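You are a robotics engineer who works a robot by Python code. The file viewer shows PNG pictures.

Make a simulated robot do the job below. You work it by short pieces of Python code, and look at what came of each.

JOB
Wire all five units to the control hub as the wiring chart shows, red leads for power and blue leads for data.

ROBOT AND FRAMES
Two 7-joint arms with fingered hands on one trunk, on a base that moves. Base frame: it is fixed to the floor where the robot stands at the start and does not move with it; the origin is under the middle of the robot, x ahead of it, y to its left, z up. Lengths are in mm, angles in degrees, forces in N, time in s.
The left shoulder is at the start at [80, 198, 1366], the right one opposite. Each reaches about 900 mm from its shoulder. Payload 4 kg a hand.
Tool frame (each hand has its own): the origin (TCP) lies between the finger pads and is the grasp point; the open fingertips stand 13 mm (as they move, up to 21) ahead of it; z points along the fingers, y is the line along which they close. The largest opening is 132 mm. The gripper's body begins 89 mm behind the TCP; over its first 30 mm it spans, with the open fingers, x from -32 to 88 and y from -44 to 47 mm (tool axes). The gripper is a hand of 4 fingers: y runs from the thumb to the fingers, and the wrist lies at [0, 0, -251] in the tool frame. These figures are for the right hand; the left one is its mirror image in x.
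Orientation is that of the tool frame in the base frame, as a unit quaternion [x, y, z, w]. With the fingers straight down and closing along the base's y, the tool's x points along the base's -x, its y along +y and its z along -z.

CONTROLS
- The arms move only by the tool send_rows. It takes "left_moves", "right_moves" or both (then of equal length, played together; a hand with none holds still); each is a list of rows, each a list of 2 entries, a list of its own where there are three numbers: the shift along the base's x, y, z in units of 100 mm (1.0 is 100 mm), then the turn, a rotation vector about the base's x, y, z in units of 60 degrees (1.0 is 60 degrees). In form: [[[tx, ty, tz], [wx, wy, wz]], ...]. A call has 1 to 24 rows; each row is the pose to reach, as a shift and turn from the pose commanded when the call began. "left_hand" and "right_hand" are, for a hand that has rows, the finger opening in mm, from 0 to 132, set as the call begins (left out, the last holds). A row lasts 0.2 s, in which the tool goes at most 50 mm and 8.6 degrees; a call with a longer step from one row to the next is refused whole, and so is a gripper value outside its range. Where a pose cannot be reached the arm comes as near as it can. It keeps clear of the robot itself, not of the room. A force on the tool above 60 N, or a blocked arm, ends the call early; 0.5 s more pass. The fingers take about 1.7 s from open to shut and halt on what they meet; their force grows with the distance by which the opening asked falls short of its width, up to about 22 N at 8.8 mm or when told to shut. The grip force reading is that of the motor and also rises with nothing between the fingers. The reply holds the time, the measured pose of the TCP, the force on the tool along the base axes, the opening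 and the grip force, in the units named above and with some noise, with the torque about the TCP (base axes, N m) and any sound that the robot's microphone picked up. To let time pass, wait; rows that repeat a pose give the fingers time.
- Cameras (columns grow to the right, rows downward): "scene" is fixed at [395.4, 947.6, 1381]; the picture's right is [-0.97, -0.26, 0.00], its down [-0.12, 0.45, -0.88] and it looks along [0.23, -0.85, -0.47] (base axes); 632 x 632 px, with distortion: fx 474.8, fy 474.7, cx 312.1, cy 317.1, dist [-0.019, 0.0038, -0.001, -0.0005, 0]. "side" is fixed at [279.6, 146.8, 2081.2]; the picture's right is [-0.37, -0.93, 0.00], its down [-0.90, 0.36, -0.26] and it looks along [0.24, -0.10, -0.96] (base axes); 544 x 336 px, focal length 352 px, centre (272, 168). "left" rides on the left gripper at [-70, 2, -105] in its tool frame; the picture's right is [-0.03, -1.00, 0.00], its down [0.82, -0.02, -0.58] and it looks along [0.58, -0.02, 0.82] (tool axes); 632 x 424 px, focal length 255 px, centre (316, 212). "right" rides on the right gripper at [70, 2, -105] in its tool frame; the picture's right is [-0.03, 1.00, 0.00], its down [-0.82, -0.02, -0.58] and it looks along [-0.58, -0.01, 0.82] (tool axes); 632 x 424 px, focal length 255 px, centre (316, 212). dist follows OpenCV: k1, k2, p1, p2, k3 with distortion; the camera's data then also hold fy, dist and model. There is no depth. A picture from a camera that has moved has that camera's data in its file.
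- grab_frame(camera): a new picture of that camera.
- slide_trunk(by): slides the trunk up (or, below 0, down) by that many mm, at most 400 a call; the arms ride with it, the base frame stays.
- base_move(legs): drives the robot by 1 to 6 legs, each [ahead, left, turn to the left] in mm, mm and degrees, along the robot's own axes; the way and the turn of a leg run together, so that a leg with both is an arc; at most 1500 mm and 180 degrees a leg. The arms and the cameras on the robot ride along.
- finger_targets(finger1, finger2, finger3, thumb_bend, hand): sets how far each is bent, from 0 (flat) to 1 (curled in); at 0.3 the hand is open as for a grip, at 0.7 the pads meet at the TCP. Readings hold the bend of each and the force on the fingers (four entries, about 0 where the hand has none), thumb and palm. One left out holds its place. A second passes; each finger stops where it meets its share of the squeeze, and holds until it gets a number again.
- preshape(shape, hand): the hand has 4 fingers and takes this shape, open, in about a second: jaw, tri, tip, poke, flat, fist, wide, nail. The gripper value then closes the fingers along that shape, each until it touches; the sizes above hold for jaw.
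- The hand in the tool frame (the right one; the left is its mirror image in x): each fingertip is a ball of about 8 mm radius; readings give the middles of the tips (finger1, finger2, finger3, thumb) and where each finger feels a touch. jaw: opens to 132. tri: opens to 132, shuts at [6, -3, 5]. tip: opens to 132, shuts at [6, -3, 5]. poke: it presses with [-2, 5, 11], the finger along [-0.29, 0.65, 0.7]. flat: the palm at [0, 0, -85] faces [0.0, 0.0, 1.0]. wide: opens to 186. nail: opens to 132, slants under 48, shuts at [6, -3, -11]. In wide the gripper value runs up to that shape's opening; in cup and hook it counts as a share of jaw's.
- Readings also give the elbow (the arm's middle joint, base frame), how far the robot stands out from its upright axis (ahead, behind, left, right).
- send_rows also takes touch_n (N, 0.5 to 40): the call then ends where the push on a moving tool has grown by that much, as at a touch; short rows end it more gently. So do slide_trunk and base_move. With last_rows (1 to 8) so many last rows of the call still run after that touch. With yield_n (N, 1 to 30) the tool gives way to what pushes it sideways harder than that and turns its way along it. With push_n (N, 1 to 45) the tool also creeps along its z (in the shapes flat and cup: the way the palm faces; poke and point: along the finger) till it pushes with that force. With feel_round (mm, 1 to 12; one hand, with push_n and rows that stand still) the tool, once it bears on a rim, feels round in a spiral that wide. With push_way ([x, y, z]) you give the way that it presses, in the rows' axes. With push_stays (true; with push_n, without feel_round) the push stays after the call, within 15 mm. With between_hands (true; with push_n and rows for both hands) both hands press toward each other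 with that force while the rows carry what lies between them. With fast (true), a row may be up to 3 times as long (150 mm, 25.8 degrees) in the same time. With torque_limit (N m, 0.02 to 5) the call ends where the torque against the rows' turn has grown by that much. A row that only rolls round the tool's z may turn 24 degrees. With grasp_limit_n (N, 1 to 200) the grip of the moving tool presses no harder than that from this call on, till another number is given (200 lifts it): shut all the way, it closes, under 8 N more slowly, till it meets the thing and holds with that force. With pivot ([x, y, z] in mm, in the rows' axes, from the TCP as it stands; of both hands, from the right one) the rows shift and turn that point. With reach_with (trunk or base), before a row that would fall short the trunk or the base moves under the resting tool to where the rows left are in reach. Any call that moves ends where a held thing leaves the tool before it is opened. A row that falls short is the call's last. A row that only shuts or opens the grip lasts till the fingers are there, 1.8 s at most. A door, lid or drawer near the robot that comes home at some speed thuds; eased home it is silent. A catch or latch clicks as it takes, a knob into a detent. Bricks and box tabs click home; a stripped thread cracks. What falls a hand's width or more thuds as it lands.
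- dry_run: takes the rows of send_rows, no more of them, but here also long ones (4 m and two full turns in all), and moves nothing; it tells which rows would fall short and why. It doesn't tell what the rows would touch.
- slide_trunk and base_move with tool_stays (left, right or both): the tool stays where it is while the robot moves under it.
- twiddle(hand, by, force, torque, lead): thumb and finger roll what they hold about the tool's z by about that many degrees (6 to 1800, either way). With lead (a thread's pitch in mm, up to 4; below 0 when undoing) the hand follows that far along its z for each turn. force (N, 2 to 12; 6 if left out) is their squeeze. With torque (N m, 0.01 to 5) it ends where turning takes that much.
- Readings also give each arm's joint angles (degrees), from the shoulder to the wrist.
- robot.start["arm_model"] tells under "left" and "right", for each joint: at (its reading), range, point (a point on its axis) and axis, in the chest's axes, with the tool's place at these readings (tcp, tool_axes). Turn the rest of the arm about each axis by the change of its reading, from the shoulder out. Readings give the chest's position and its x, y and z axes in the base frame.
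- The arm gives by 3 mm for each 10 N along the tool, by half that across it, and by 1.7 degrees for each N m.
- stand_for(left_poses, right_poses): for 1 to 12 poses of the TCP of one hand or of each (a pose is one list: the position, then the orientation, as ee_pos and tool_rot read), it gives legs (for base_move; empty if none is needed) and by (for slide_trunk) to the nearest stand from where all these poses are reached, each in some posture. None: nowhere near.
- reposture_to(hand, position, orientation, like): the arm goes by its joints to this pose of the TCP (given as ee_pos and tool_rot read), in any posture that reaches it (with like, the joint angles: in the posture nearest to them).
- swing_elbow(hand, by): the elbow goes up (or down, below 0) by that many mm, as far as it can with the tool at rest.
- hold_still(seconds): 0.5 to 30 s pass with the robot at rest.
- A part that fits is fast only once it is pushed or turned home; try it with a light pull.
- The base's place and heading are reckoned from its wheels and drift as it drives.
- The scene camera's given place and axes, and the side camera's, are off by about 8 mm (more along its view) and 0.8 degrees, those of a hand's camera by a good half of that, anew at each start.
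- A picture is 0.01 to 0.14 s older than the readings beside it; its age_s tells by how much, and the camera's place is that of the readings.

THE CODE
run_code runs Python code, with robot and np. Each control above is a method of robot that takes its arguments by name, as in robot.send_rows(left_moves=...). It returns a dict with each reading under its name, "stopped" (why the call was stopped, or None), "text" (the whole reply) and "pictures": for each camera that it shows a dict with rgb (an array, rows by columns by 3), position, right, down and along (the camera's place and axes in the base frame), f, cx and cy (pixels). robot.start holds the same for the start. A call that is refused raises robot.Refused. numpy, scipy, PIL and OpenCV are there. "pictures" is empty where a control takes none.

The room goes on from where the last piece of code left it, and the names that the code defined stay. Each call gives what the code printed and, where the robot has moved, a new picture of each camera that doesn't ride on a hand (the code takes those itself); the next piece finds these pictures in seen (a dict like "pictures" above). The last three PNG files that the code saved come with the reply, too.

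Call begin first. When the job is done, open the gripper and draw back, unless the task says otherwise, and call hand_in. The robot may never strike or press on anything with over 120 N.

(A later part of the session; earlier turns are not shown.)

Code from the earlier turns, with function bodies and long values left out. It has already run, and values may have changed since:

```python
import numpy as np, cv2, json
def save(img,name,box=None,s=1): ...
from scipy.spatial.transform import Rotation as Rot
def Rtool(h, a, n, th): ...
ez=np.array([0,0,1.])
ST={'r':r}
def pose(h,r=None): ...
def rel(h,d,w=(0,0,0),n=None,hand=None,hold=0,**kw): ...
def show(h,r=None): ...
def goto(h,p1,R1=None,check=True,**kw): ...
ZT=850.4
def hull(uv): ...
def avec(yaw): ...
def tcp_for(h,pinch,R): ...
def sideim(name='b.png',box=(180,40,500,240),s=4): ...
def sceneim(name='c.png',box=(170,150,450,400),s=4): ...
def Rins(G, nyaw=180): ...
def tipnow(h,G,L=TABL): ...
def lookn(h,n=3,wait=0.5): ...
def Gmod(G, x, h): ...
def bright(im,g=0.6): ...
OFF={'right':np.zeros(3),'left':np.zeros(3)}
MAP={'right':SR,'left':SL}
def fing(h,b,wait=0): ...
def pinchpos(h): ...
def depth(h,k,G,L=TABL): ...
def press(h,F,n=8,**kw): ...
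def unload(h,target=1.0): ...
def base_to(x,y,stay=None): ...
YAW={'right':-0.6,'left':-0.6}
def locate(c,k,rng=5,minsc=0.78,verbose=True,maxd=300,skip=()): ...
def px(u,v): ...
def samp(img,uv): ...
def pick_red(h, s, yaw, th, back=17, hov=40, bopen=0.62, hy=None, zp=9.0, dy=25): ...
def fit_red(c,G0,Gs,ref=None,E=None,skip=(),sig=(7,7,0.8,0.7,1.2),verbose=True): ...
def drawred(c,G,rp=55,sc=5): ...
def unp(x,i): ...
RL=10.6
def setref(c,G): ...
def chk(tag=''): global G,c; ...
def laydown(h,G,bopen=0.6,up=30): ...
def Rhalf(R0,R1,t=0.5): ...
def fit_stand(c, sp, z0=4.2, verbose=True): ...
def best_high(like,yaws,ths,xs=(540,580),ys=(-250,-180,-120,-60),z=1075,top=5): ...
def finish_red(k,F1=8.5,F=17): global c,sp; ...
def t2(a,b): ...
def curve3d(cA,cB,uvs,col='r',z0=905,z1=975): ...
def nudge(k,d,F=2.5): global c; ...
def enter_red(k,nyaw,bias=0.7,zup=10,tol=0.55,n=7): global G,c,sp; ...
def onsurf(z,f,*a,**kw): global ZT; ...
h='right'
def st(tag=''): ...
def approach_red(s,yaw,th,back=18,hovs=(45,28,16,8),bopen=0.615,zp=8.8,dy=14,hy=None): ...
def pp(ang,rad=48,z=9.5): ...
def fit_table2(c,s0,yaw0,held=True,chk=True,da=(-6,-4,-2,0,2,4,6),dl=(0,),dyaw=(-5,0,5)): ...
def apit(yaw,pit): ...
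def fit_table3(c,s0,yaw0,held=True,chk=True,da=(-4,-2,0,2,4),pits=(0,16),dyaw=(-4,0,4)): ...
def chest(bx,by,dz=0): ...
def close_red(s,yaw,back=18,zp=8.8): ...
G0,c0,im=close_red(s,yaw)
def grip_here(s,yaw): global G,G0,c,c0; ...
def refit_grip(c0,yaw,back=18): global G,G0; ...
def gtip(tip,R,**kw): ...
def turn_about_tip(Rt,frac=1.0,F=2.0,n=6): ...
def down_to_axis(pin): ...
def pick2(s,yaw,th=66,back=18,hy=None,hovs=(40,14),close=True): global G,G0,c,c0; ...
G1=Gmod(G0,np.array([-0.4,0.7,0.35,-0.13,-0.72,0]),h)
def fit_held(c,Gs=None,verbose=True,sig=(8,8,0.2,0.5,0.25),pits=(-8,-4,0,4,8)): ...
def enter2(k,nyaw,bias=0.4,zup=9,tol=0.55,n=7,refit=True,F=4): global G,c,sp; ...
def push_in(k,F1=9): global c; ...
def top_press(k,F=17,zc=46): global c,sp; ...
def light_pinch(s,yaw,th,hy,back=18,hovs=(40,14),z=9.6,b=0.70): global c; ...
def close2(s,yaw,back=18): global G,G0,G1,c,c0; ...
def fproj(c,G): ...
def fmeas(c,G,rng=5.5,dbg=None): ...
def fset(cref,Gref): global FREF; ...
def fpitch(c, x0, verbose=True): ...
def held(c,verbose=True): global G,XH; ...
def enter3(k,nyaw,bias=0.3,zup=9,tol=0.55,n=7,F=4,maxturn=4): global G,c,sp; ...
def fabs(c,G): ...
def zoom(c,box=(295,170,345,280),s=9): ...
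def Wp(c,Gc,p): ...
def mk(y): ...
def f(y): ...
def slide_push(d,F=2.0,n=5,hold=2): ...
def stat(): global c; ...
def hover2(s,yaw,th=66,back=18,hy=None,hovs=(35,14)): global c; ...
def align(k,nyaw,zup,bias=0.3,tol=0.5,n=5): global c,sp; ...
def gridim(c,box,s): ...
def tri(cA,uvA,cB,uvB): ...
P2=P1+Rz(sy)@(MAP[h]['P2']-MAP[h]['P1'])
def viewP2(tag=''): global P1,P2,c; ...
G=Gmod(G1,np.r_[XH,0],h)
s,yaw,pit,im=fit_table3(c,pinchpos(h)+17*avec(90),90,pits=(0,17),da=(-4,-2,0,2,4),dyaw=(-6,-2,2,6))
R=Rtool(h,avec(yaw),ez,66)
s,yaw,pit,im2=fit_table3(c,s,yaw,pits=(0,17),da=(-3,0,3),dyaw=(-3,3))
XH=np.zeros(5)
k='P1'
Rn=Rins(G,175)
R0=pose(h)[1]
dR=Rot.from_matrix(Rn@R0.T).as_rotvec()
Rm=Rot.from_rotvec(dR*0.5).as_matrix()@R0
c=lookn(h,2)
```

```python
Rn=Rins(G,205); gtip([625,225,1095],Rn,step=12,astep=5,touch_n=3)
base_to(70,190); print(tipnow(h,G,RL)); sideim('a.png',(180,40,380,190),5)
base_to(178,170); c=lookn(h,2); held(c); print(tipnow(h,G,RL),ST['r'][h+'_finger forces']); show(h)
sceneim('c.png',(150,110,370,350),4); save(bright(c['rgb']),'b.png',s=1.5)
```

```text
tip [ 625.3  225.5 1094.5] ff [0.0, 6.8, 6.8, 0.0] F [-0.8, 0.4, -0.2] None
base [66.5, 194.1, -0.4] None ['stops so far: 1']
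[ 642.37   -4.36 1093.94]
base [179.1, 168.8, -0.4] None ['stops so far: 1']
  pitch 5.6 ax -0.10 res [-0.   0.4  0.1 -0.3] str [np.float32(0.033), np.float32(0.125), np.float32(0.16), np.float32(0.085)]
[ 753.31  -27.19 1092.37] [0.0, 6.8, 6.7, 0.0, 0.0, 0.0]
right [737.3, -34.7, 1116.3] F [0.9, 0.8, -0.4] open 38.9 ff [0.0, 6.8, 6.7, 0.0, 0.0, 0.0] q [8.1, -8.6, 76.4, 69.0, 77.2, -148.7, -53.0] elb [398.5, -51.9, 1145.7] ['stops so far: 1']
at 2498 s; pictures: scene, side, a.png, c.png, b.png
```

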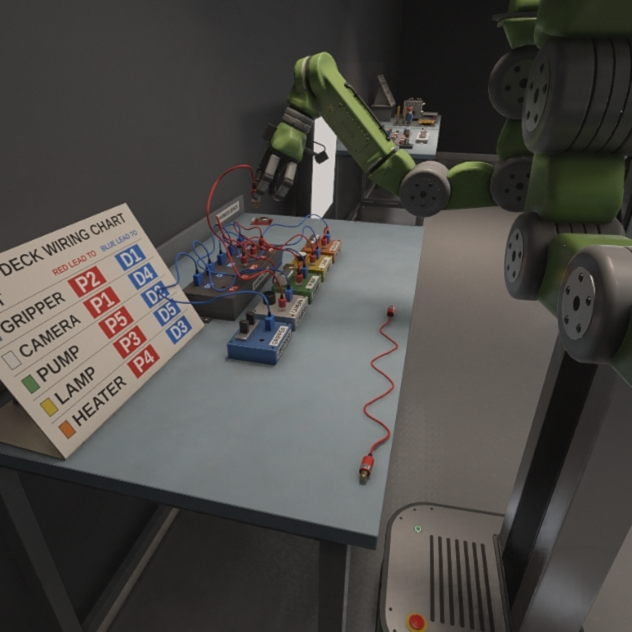

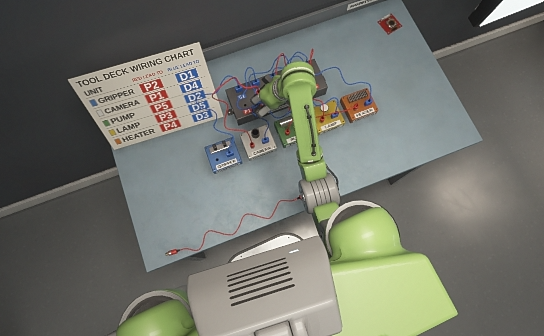

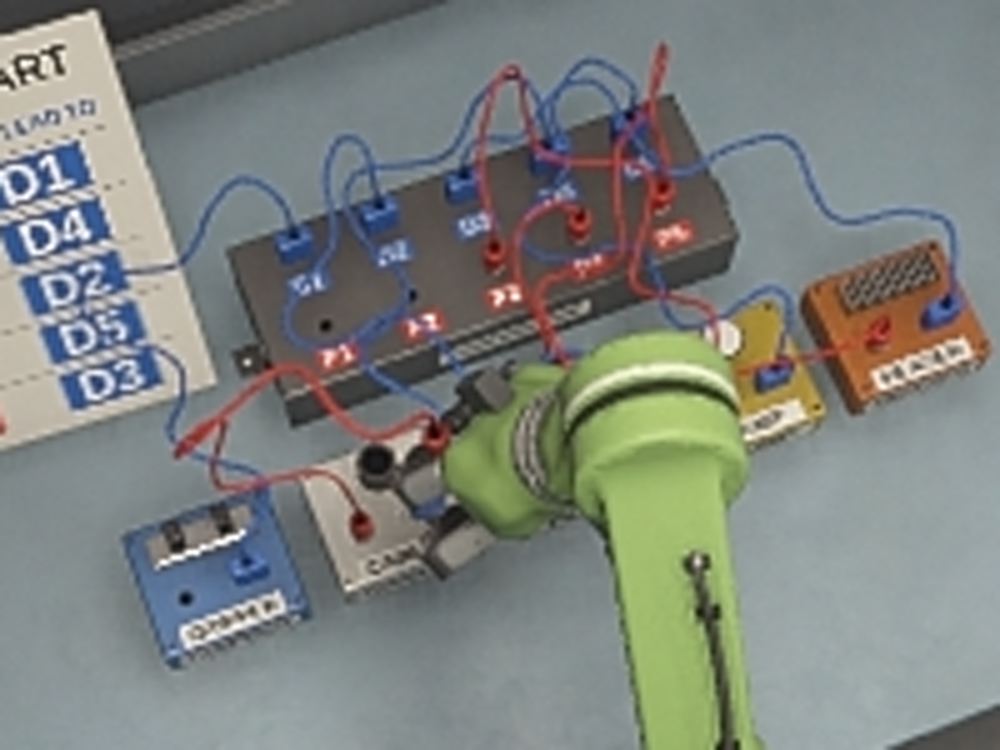

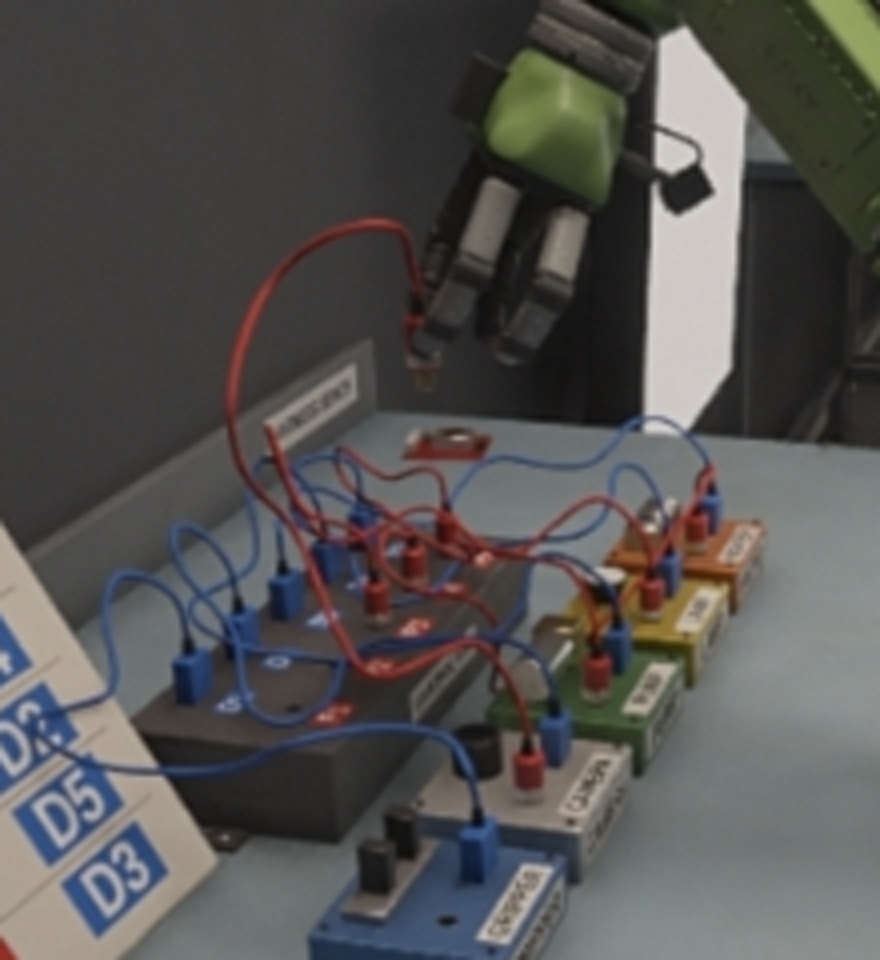

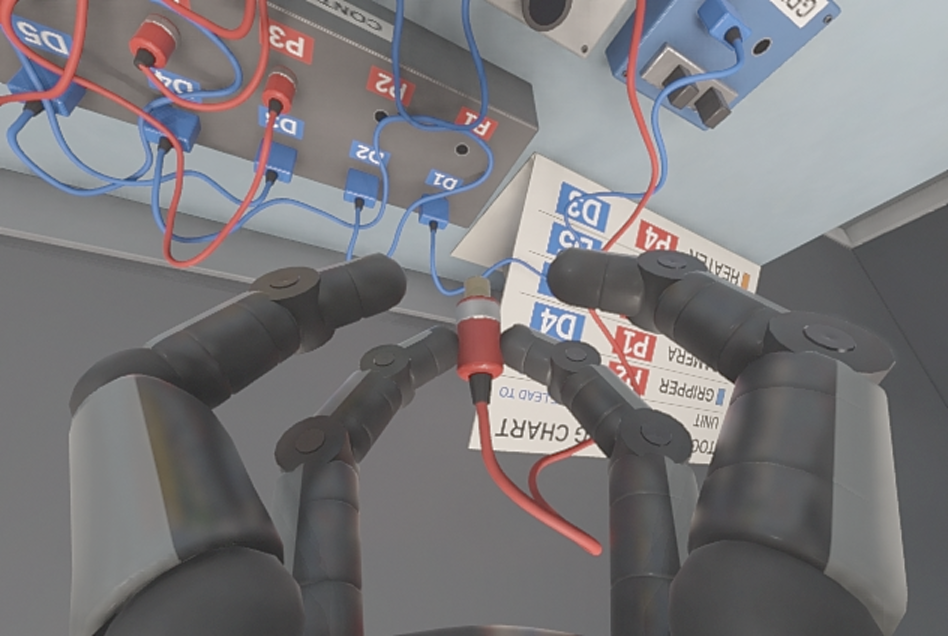

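```python
sp_,sy,ob=locate(c,k,rng=14); sp=sp_; OFF[h]=sp-MAP[h][k]; YAW[h]=sy
Rn=Rins(G,184); gtip(sp+[-12,-6,110],Rn,step=12,astep=4,touch_n=3); c=lookn(h,2); held(c); sp_,sy,ob=locate(c,k,rng=8); sp=sp_; OFF[h]=sp-MAP[h][k]
Rn=Rins(G,184); gtip(sp+[0,0,45],Rn,step=10,touch_n=2.5); c=lookn(h,3); x=fpitch(c,XH); G_,x2=fit_held(c); sp_,sy,ob=locate(c,k,rng=6); sp=sp_; OFF[h]=sp-MAP[h][k]; YAW[h]=sy
sceneim('c.png',(150,150,350,350),4.5); save(bright(c['rgb']),'a.png',s=2); save(drawred(c,G,50,5),'b.png')
```

```text
sock P1 off [  0.11 -35.89  -1.04  -3.11] gripP:0.98 P1:0.96 LD1:0.93 LP3:0.90 res 0.2
tip [ 822.3   -3.6 1020.5] ff [0.1, 6.8, 6.7, 0.0] F [0.2, 0.2, -0.3] None
  pitch 6.8 ax -0.16 res [-0.   0.1  0.2 -0.3] str [np.float32(0.043), np.float32(0.115), np.float32(0.146), np.float32(0.088)]
sock P1 off [  0.97 -36.31   0.93  -3.13] P1:0.94 LP3:0.95 LD3:0.92 LD4:0.86 res 0.3
tip [834.    2.4 955.3] ff [0.0, 6.8, 6.7, 0.0] F [0.2, 0.3, -0.4] None
  pitch 8.9 ax -0.04 res [ 0.   0.1  0.2 -0.4] str [np.float32(0.108), np.float32(0.116), np.float32(0.15), np.float32(0.088)]
held [ 6.35 -1.25 -0.06  0.14  0.16] score 0.31 [0.1 1.  0.1 0.6 0.  0.1 0.  0.3 0.  0.4 0.7 0.2 0.5 0.4]
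sock P1 off [ -0.7  -35.77   0.74  -3.16] P1:0.91 LD1:0.86 LP3:0.93 LD3:0.92 res 0.3
at 2507 s; pictures: scene, side, c.png, a.png, b.png
```

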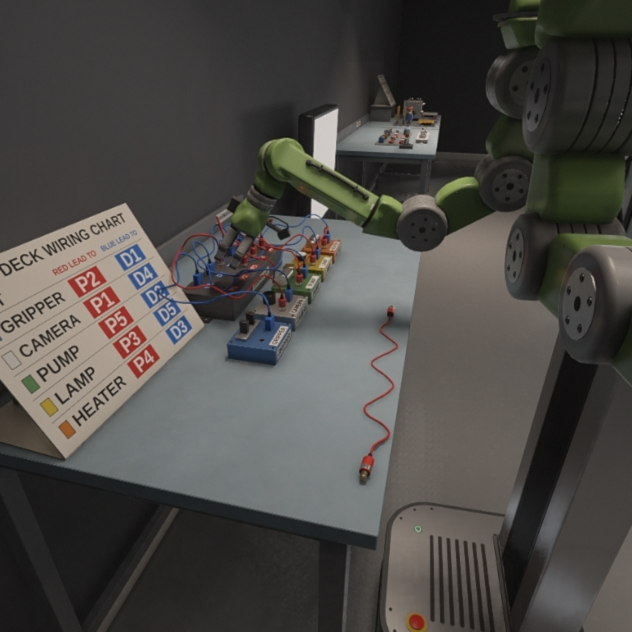

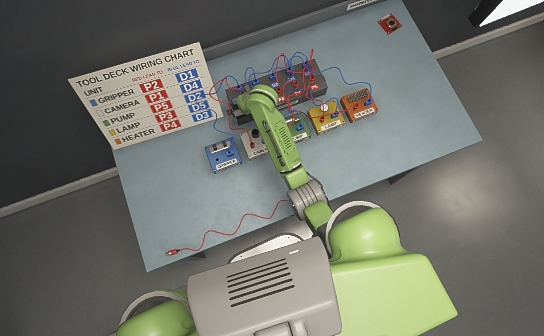

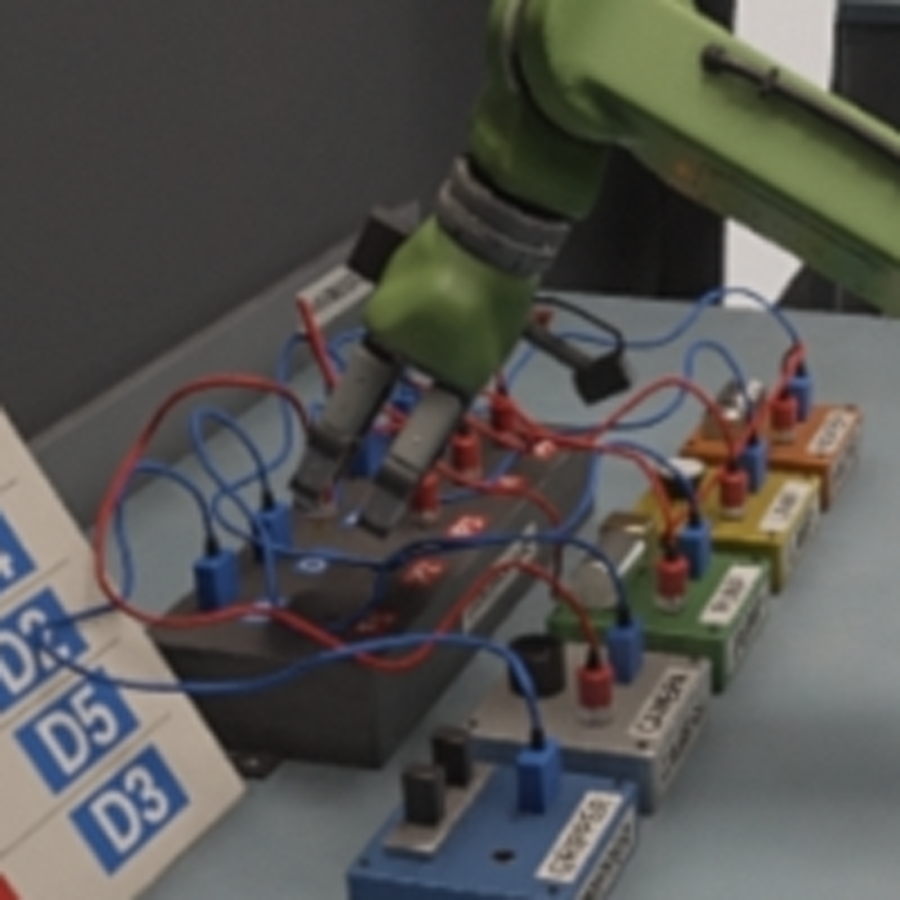

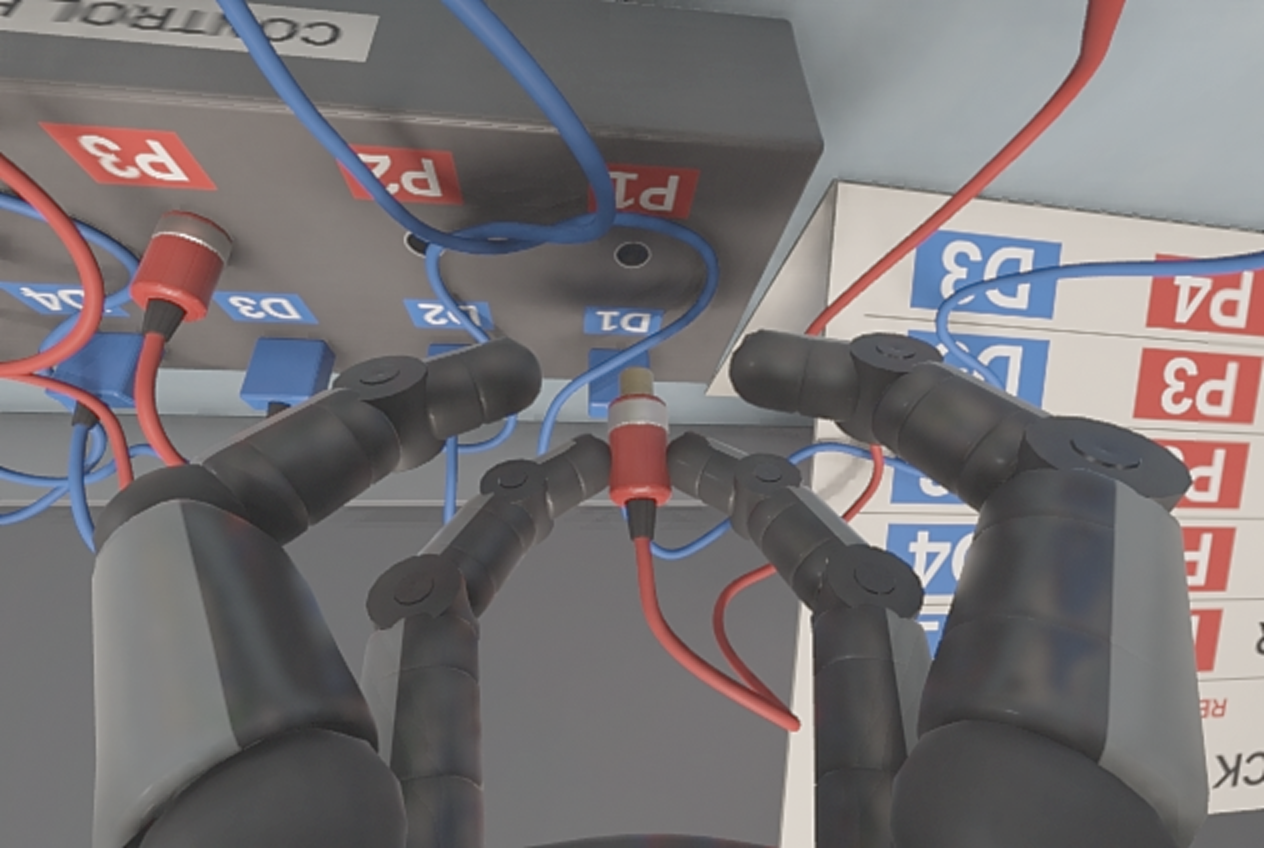

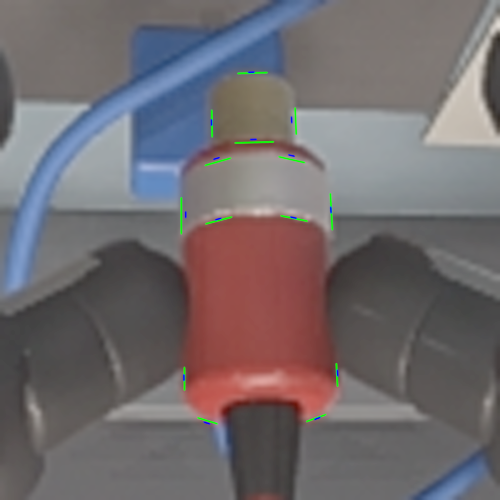

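```python
XH=np.array([7.2,-1.1,-0.1,0.1,0.]); G=Gmod(G1,np.r_[XH,0],h)
Rn=Rins(G,182); gtip(sp+[0,0,18],Rn,step=7,touch_n=2.5); c=lookn(h,3); x=fpitch(c,XH); G_,x2=fit_held(c); i0=drawred(c,G,50,5)
e=align(k,182,8,bias=0.7,tol=0.5,n=6); c=lookn(h,3); x=fpitch(c,XH); G_,x2=fit_held(c); print(sp)
save(bright(c['rgb']),'a.png',s=1.5); save(np.hstack([i0,drawred(c,G,50,5)]),'b.png')
```

```text
tip [834.5  -0.4 927.6] ff [0.0, 6.8, 6.8, 0.1] F [0.8, 0.2, -0.6] None
  pitch 9.2 ax -0.05 res [-0.   0.1  0.1 -0.2] str [np.float32(0.026), np.float32(0.119), np.float32(0.153), np.float32(0.089)]
held [ 7.85 -0.89 -0.05  0.21  0.25] score 0.2 [0.2 0.1 0.1 0.3 0.1 0.1 0.  0.2 0.1 0.3 0.2 0.1 0.5 0.3]
  err [ 1.1 -0.7 17.9] ['P1', 'LP1', 'LD3']
  err [-0.3 -0.1  8.4] ['P1', 'LD3']
  pitch 10.9 ax 0.12 res [-0.   0.2  0.1 -0.3] str [np.float32(0.048), np.float32(0.116), np.float32(0.155), np.float32(0.088)]
held [ 7.44 -0.9  -0.03  0.18  0.19] score 0.2 [0.1 0.2 0.1 0.1 0.2 0.1 0.  0.3 0.  0.2 1.4 0.2 0.3 0.3]
[834.56   1.36 909.38]
at 2511 s; pictures: scene, side, a.png, b.png
```

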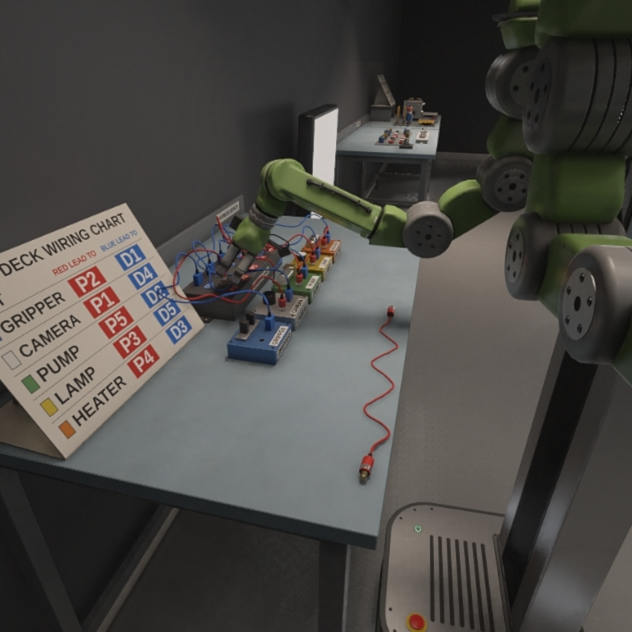

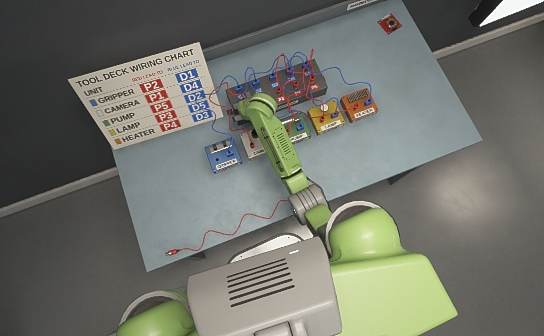

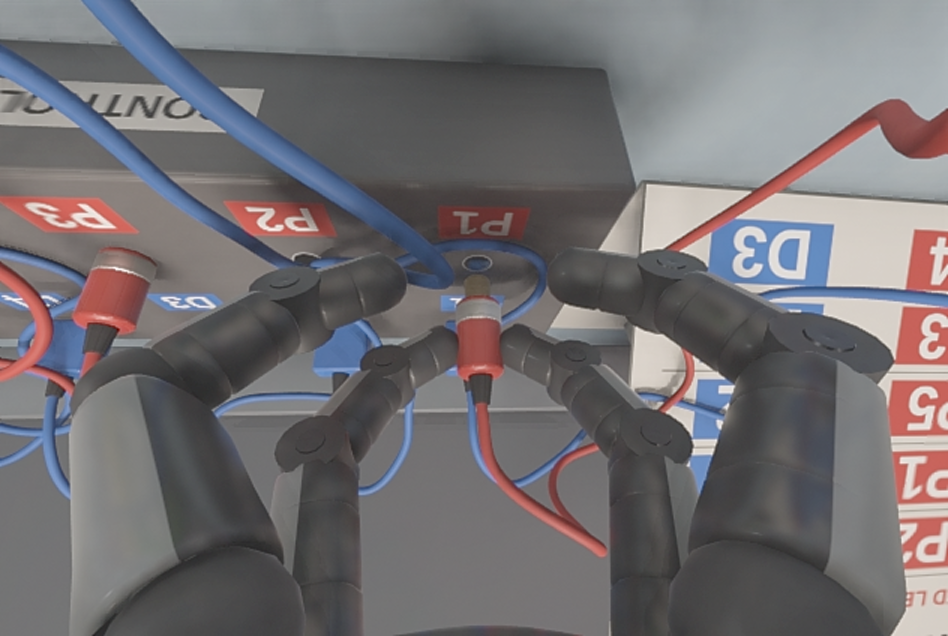

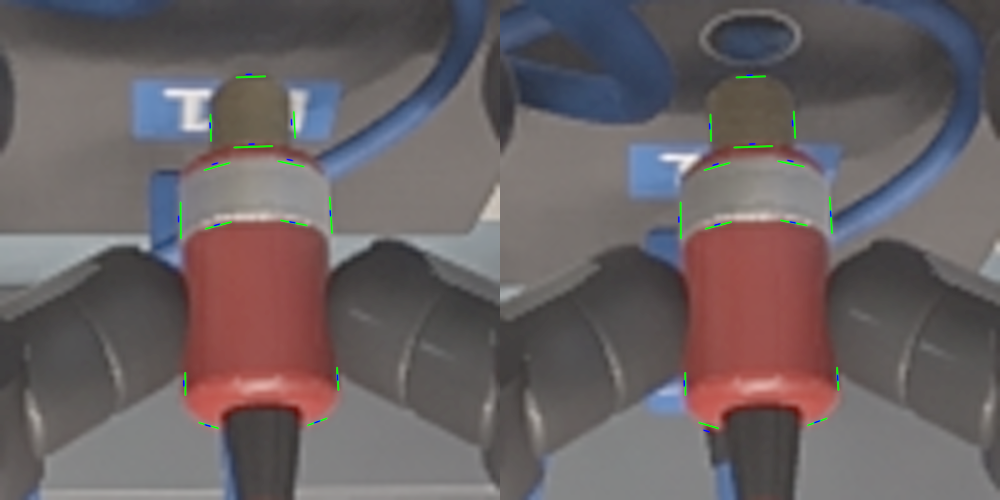

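```python
im1=drawred(c,G,50,5)
press(h,4,n=14); e,c,sp_=depth(h,k,G,RL); save(np.hstack([im1,drawred(c,G,50,5)]),'b.png'); save(stat(),'a.png')
```

```text
press 4 None ['stops so far: 1']
  tip-sock [-0.82 -0.42 -2.48] F [-0.09, 0.0, 3.82] ff [0.0, 7.6, 7.4, 0.0, 0.0, 0.0] n 0
pinch [-1.1 -0.8 25.2] [0.0, 7.6, 7.3, 0.0] [0.02, 0.43, 3.98] [[-17.1, 13.9, 4.0], [-18.2, -14.0, 4.7]]
at 2515 s; pictures: scene, side, b.png, a.png
```

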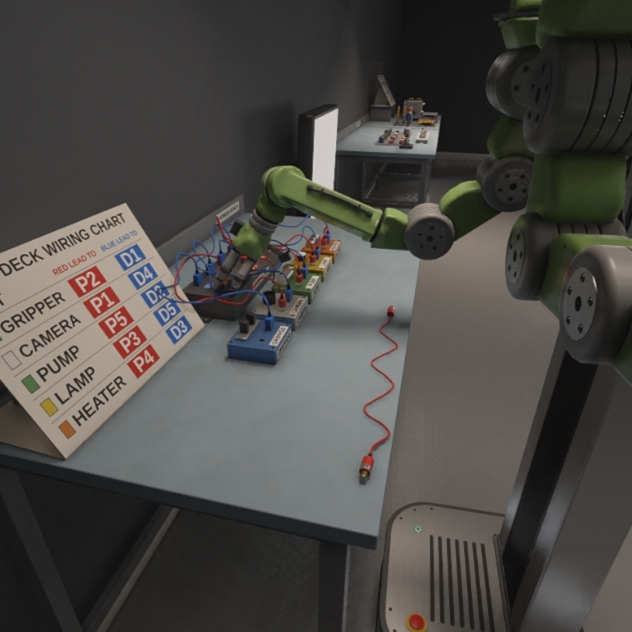

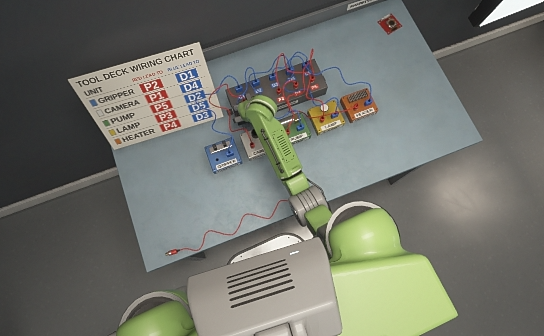

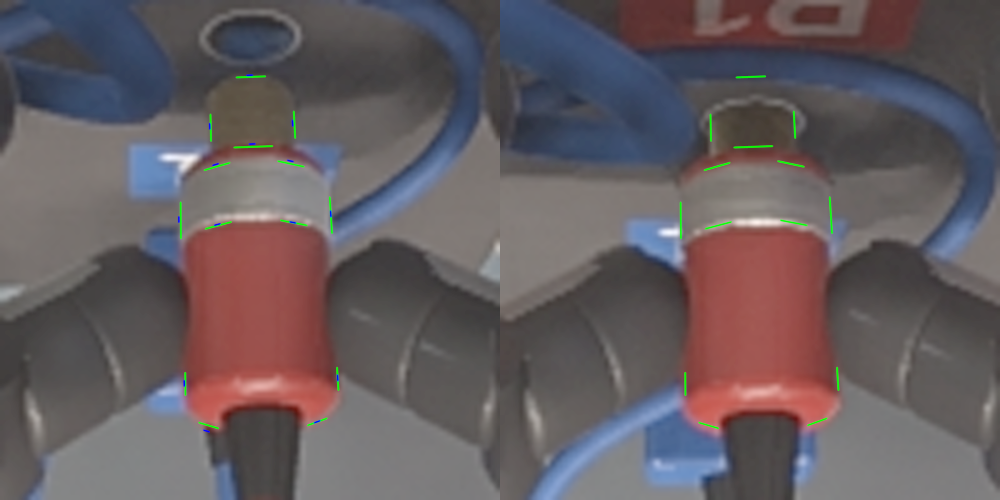

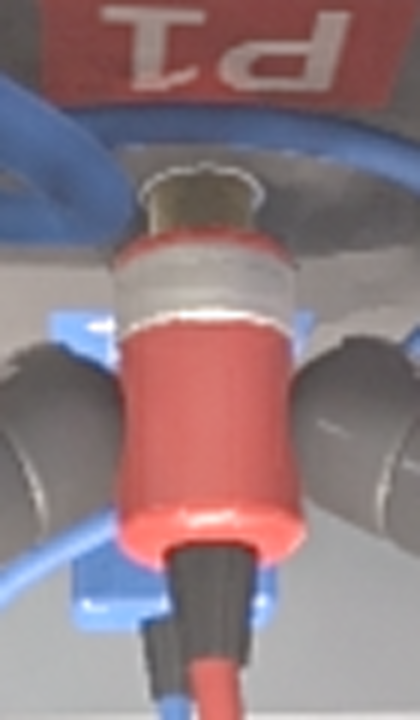

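```python
ims=[]
for F in (7,10):
    press(h,F,n=8); ims.append(stat())
save(np.hstack(ims),'a.png')
```

```text
press 7 None ['stops so far: 1']
pinch [-1.4  0.2 22.3] [0.0, 8.4, 8.0, 0.1] [-0.25, 0.11, 5.98] [[-17.1, 13.9, 4.0], [-18.2, -14.0, 4.7]]
  press 10 None ['stops so far: 1']
pinch [-1.2  1.2 20.2] [0.0, 8.7, 9.3, 0.0] [-0.07, -0.18, 9.39] [[-17.1, 13.9, 4.0], [-17.1, -14.5, 4.3]]
at 2520 s; pictures: scene, side, a.png
```

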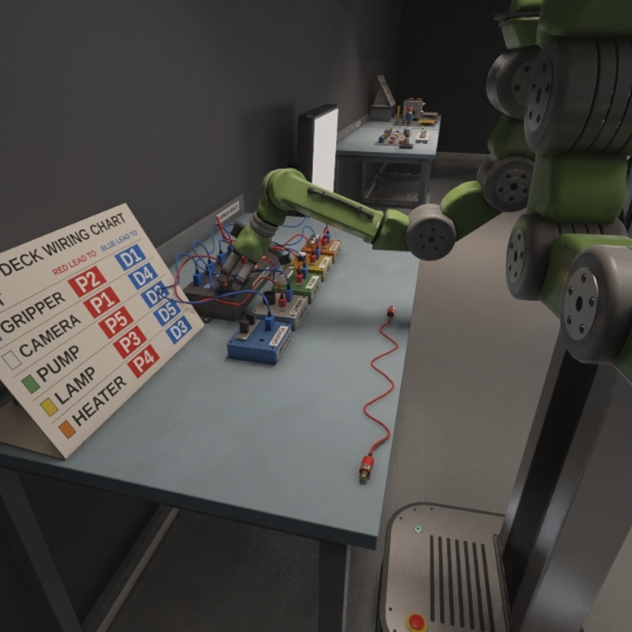

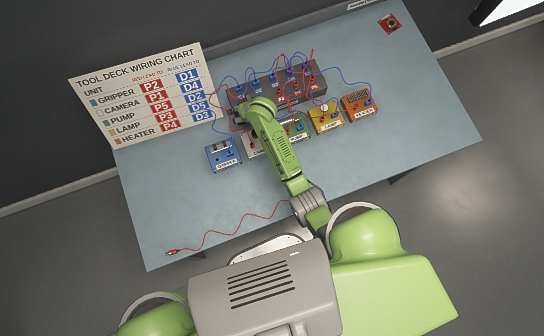

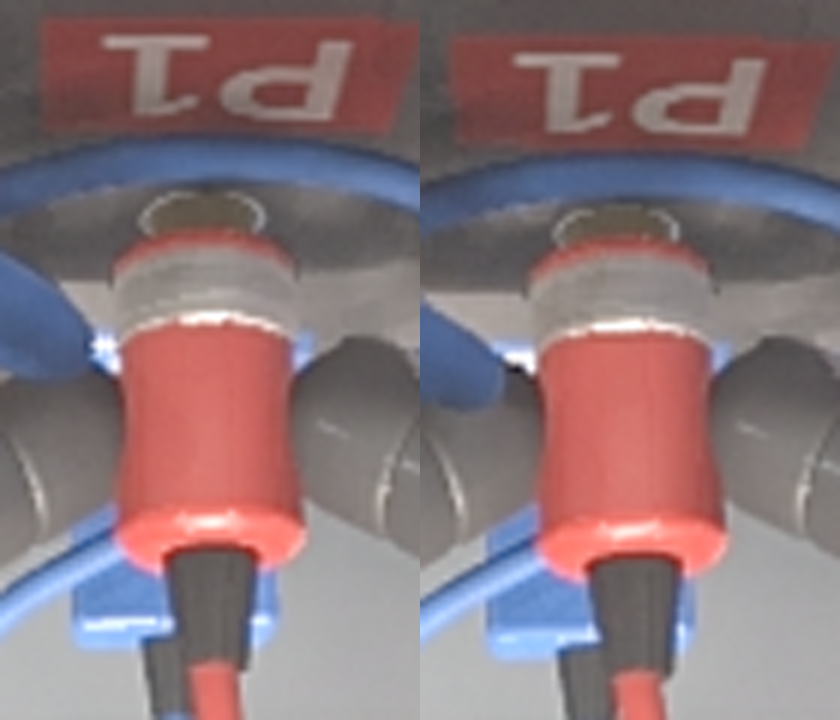

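```python
save(bright(c['rgb']),'c.png',s=1.5)
unload(h); fing(h,0.665); fing(h,0.62,0.5); i1=stat()
R=Rtool(h,-ez,avec(182),65); goto(h,tcp_for(h,sp+[0,0,46],R),R,step=6,astep=2.5,touch_n=2); i2=stat(); save(np.hstack([i1,i2]),'b.png'); save(bright(c['rgb']),'a.png',s=1.5)
```

```text
pinch [-1.3  0.3 21.6] [0.1, 0.0, 0.1, 0.0] [-0.35, 0.55, 0.29] [[-18.4, 21.1, 5.6], [-18.5, -21.3, 4.4]]
pinch [-0.4 -1.9 46.4] [0.0, 0.0, 0.1, 0.0] [-0.43, 0.15, -0.19] [[-18.4, 21.1, 5.6], [-18.5, -21.3, 4.4]]
at 2527 s; pictures: scene, side, c.png, b.png, a.png
```

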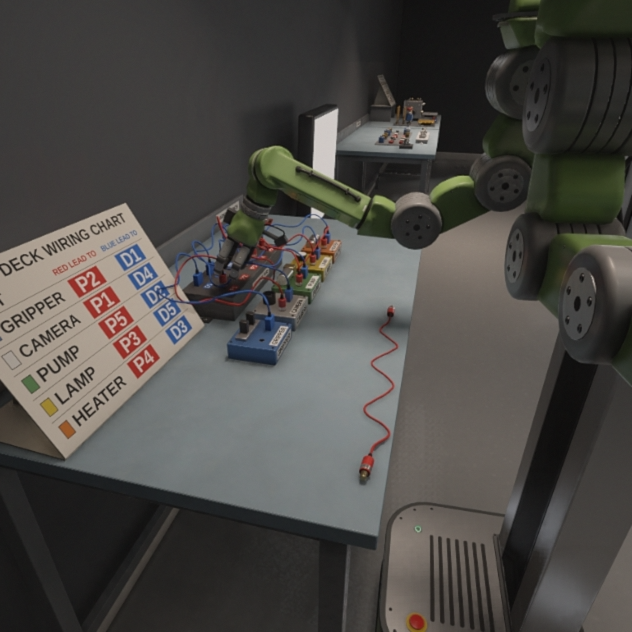

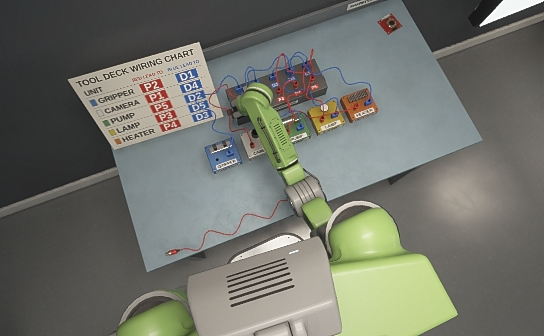

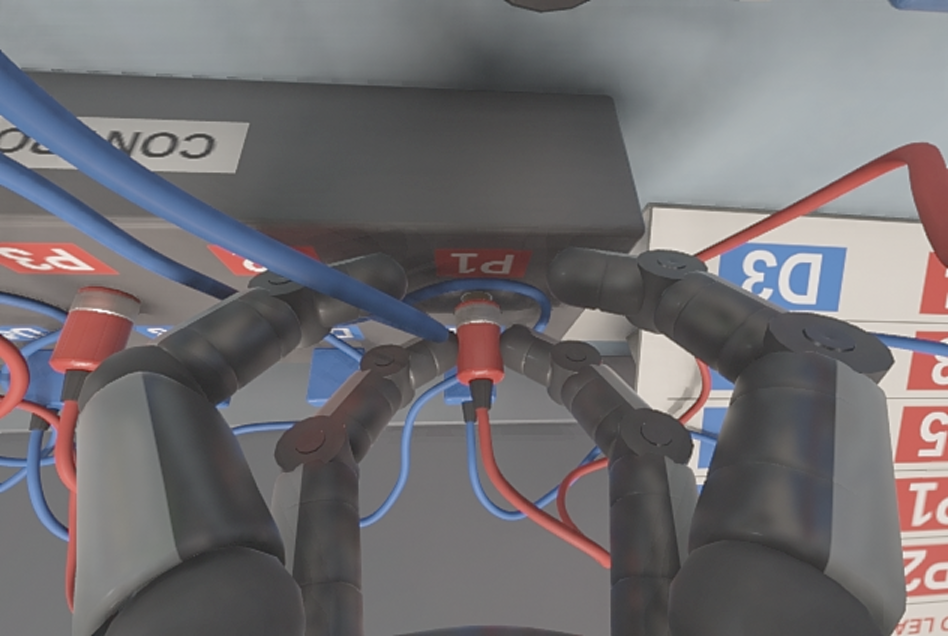

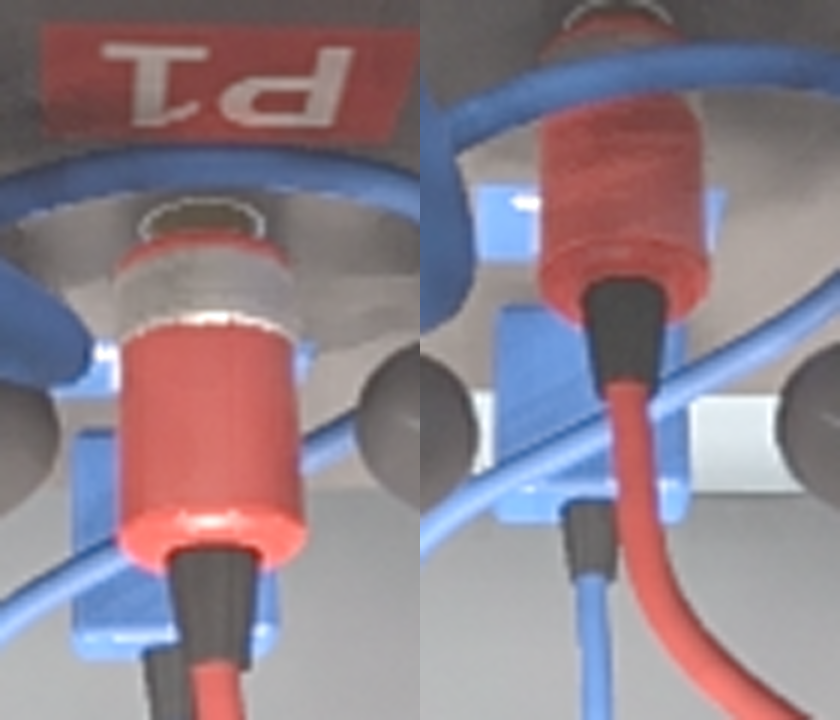

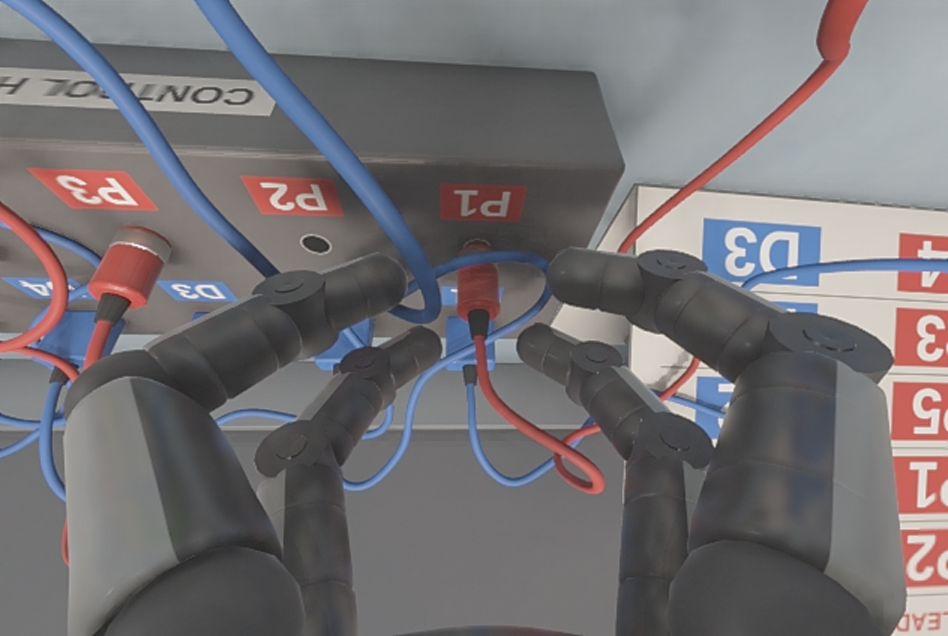

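```python
ok=top_press(k); save(bright(c['rgb']),'b.png',s=1.5)
```

```text
standing [ 0.7 -0.1  4.1] res [ 0.1 -0.3  0.   0.1 -1.6  0.7  0.1 -0.   1.1 -1.2 -0.5]
  stand [ 0.65 -0.1   4.08]
  over top [-0.59 -0.26 46.38]
  press 5 None ['stops so far: 1']
  pinch [ 0.3   1.74 39.65]
  press 17 None ['heard: snap', 'stops so far: 1']
  pinch [ 1.15  1.41 30.52] [0.0, 4.1, 9.7, 0.0, 0.1, 0.0] [0.88, -2.43, 13.75]
  standing [-1.9  0.8  0.5] res [ 0.6 -0.2  0.2 -0.1  1.5  0.3 -0.3 -0.2  0.1  1.3 -0.1]
seated True
at 2541 s; pictures: scene, side, a.png, b.png
```

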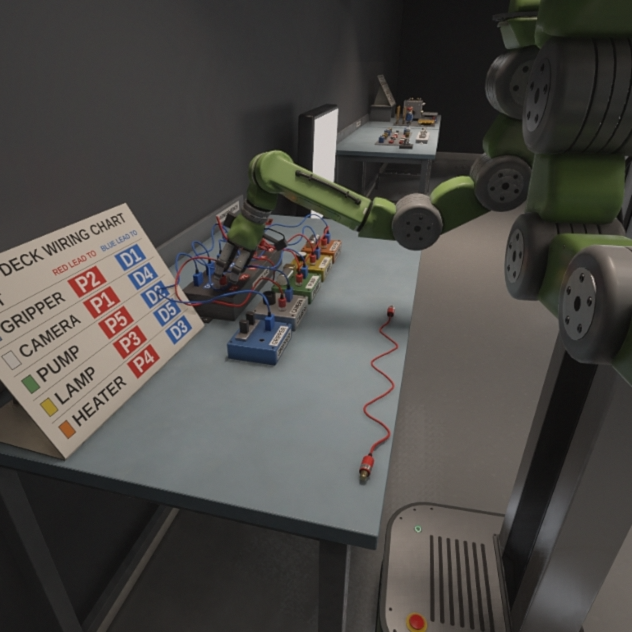

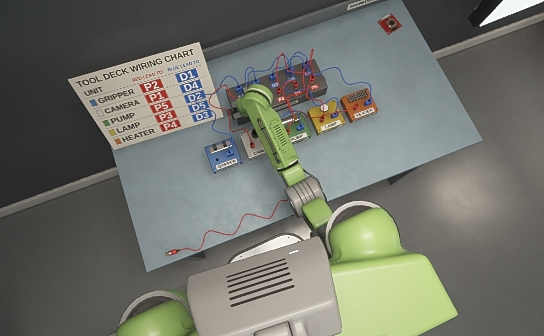

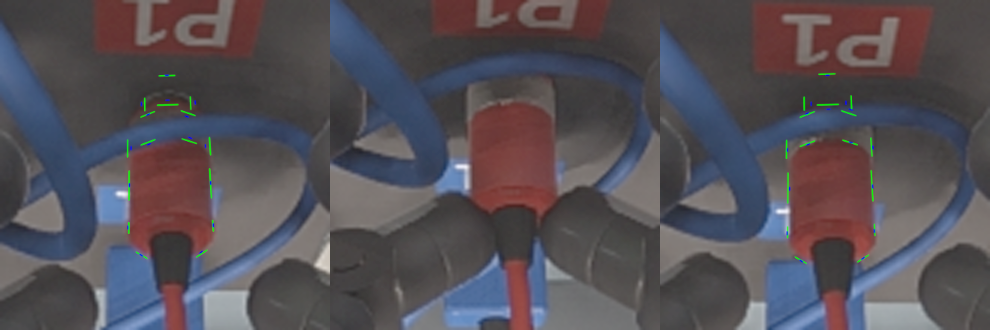

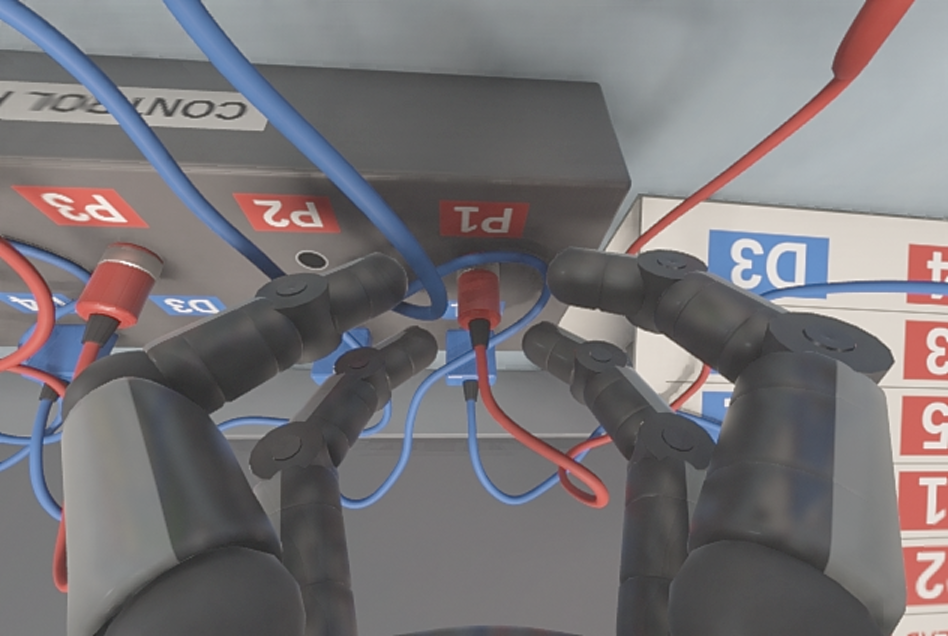

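```python
rel(h,[-16,-4,2],n=5,touch_n=2); c=lookn(h,1); i1=bright(c['rgb'])
rel(h,[-2,-14,3],n=5,touch_n=2); c=lookn(h,1); i2=bright(c['rgb']); st()
save(np.vstack([i1,i2]),'a.png',s=1.5)
```

```text
[799. -18. 949.] ff [0.1, 0.1, 0.1, 0.0] F None None
at 2545 s; pictures: scene, side, a.png
```

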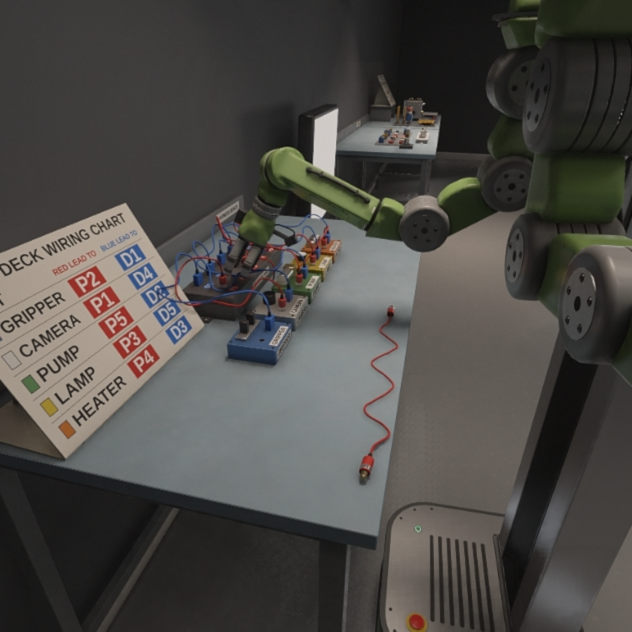

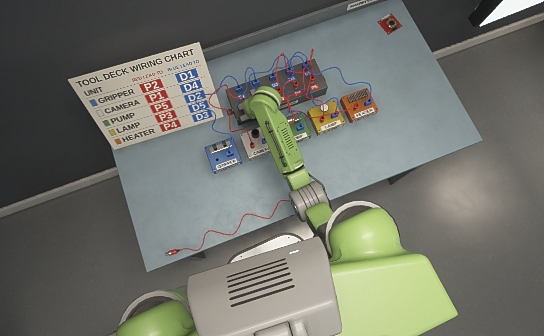

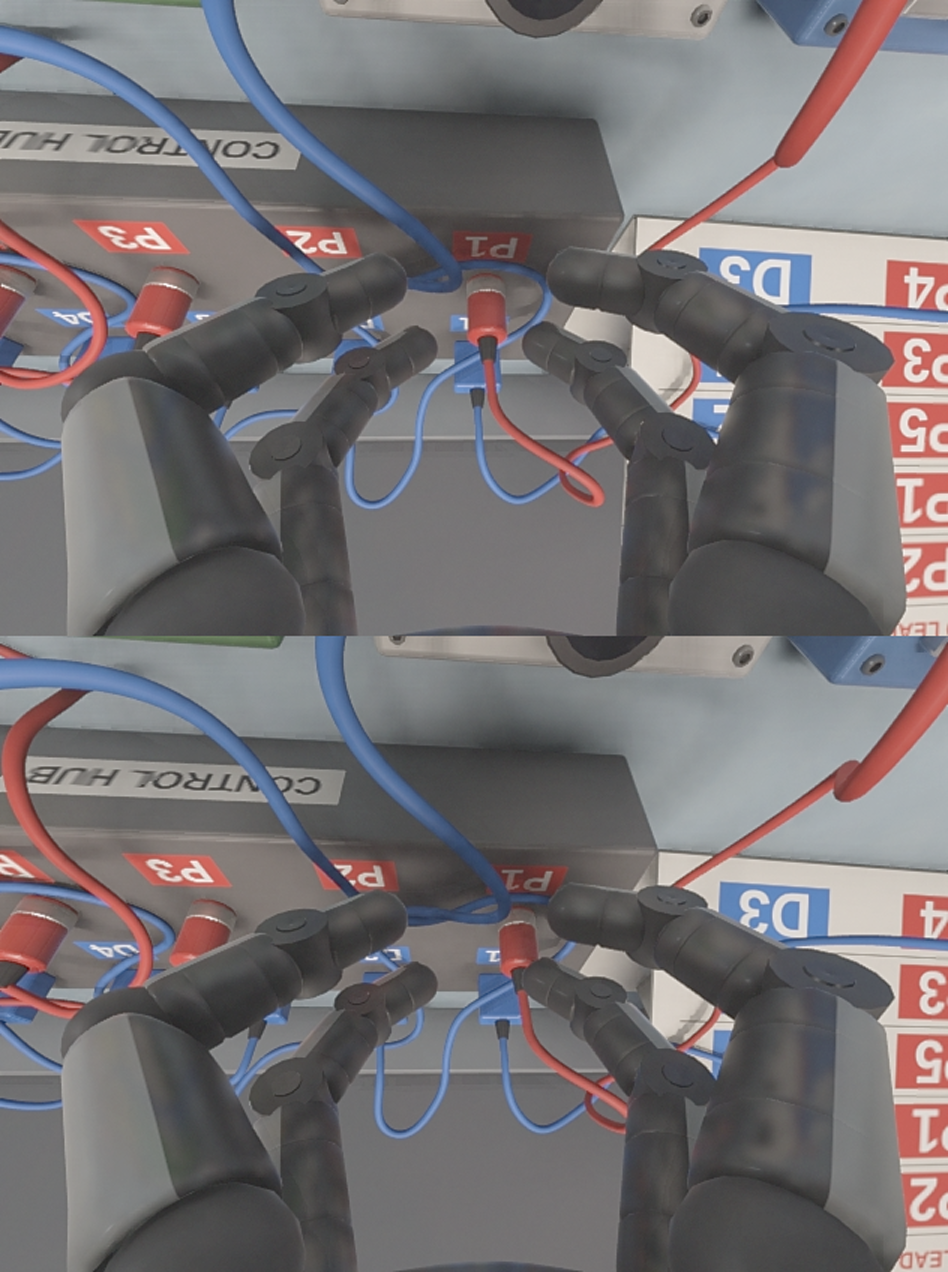

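```python
rel(h,[-8,0,40],n=6,touch_n=2); rel(h,[0,0,70],n=6,touch_n=2)
im=viewP2(); save(im,'a.png'); print(P2); cA=c; save(bright(c['rgb']),'b.png',s=2)
```

```text
[829.97 -63.94 909.2 ]
at 2553 s; pictures: scene, side, a.png, b.png
```

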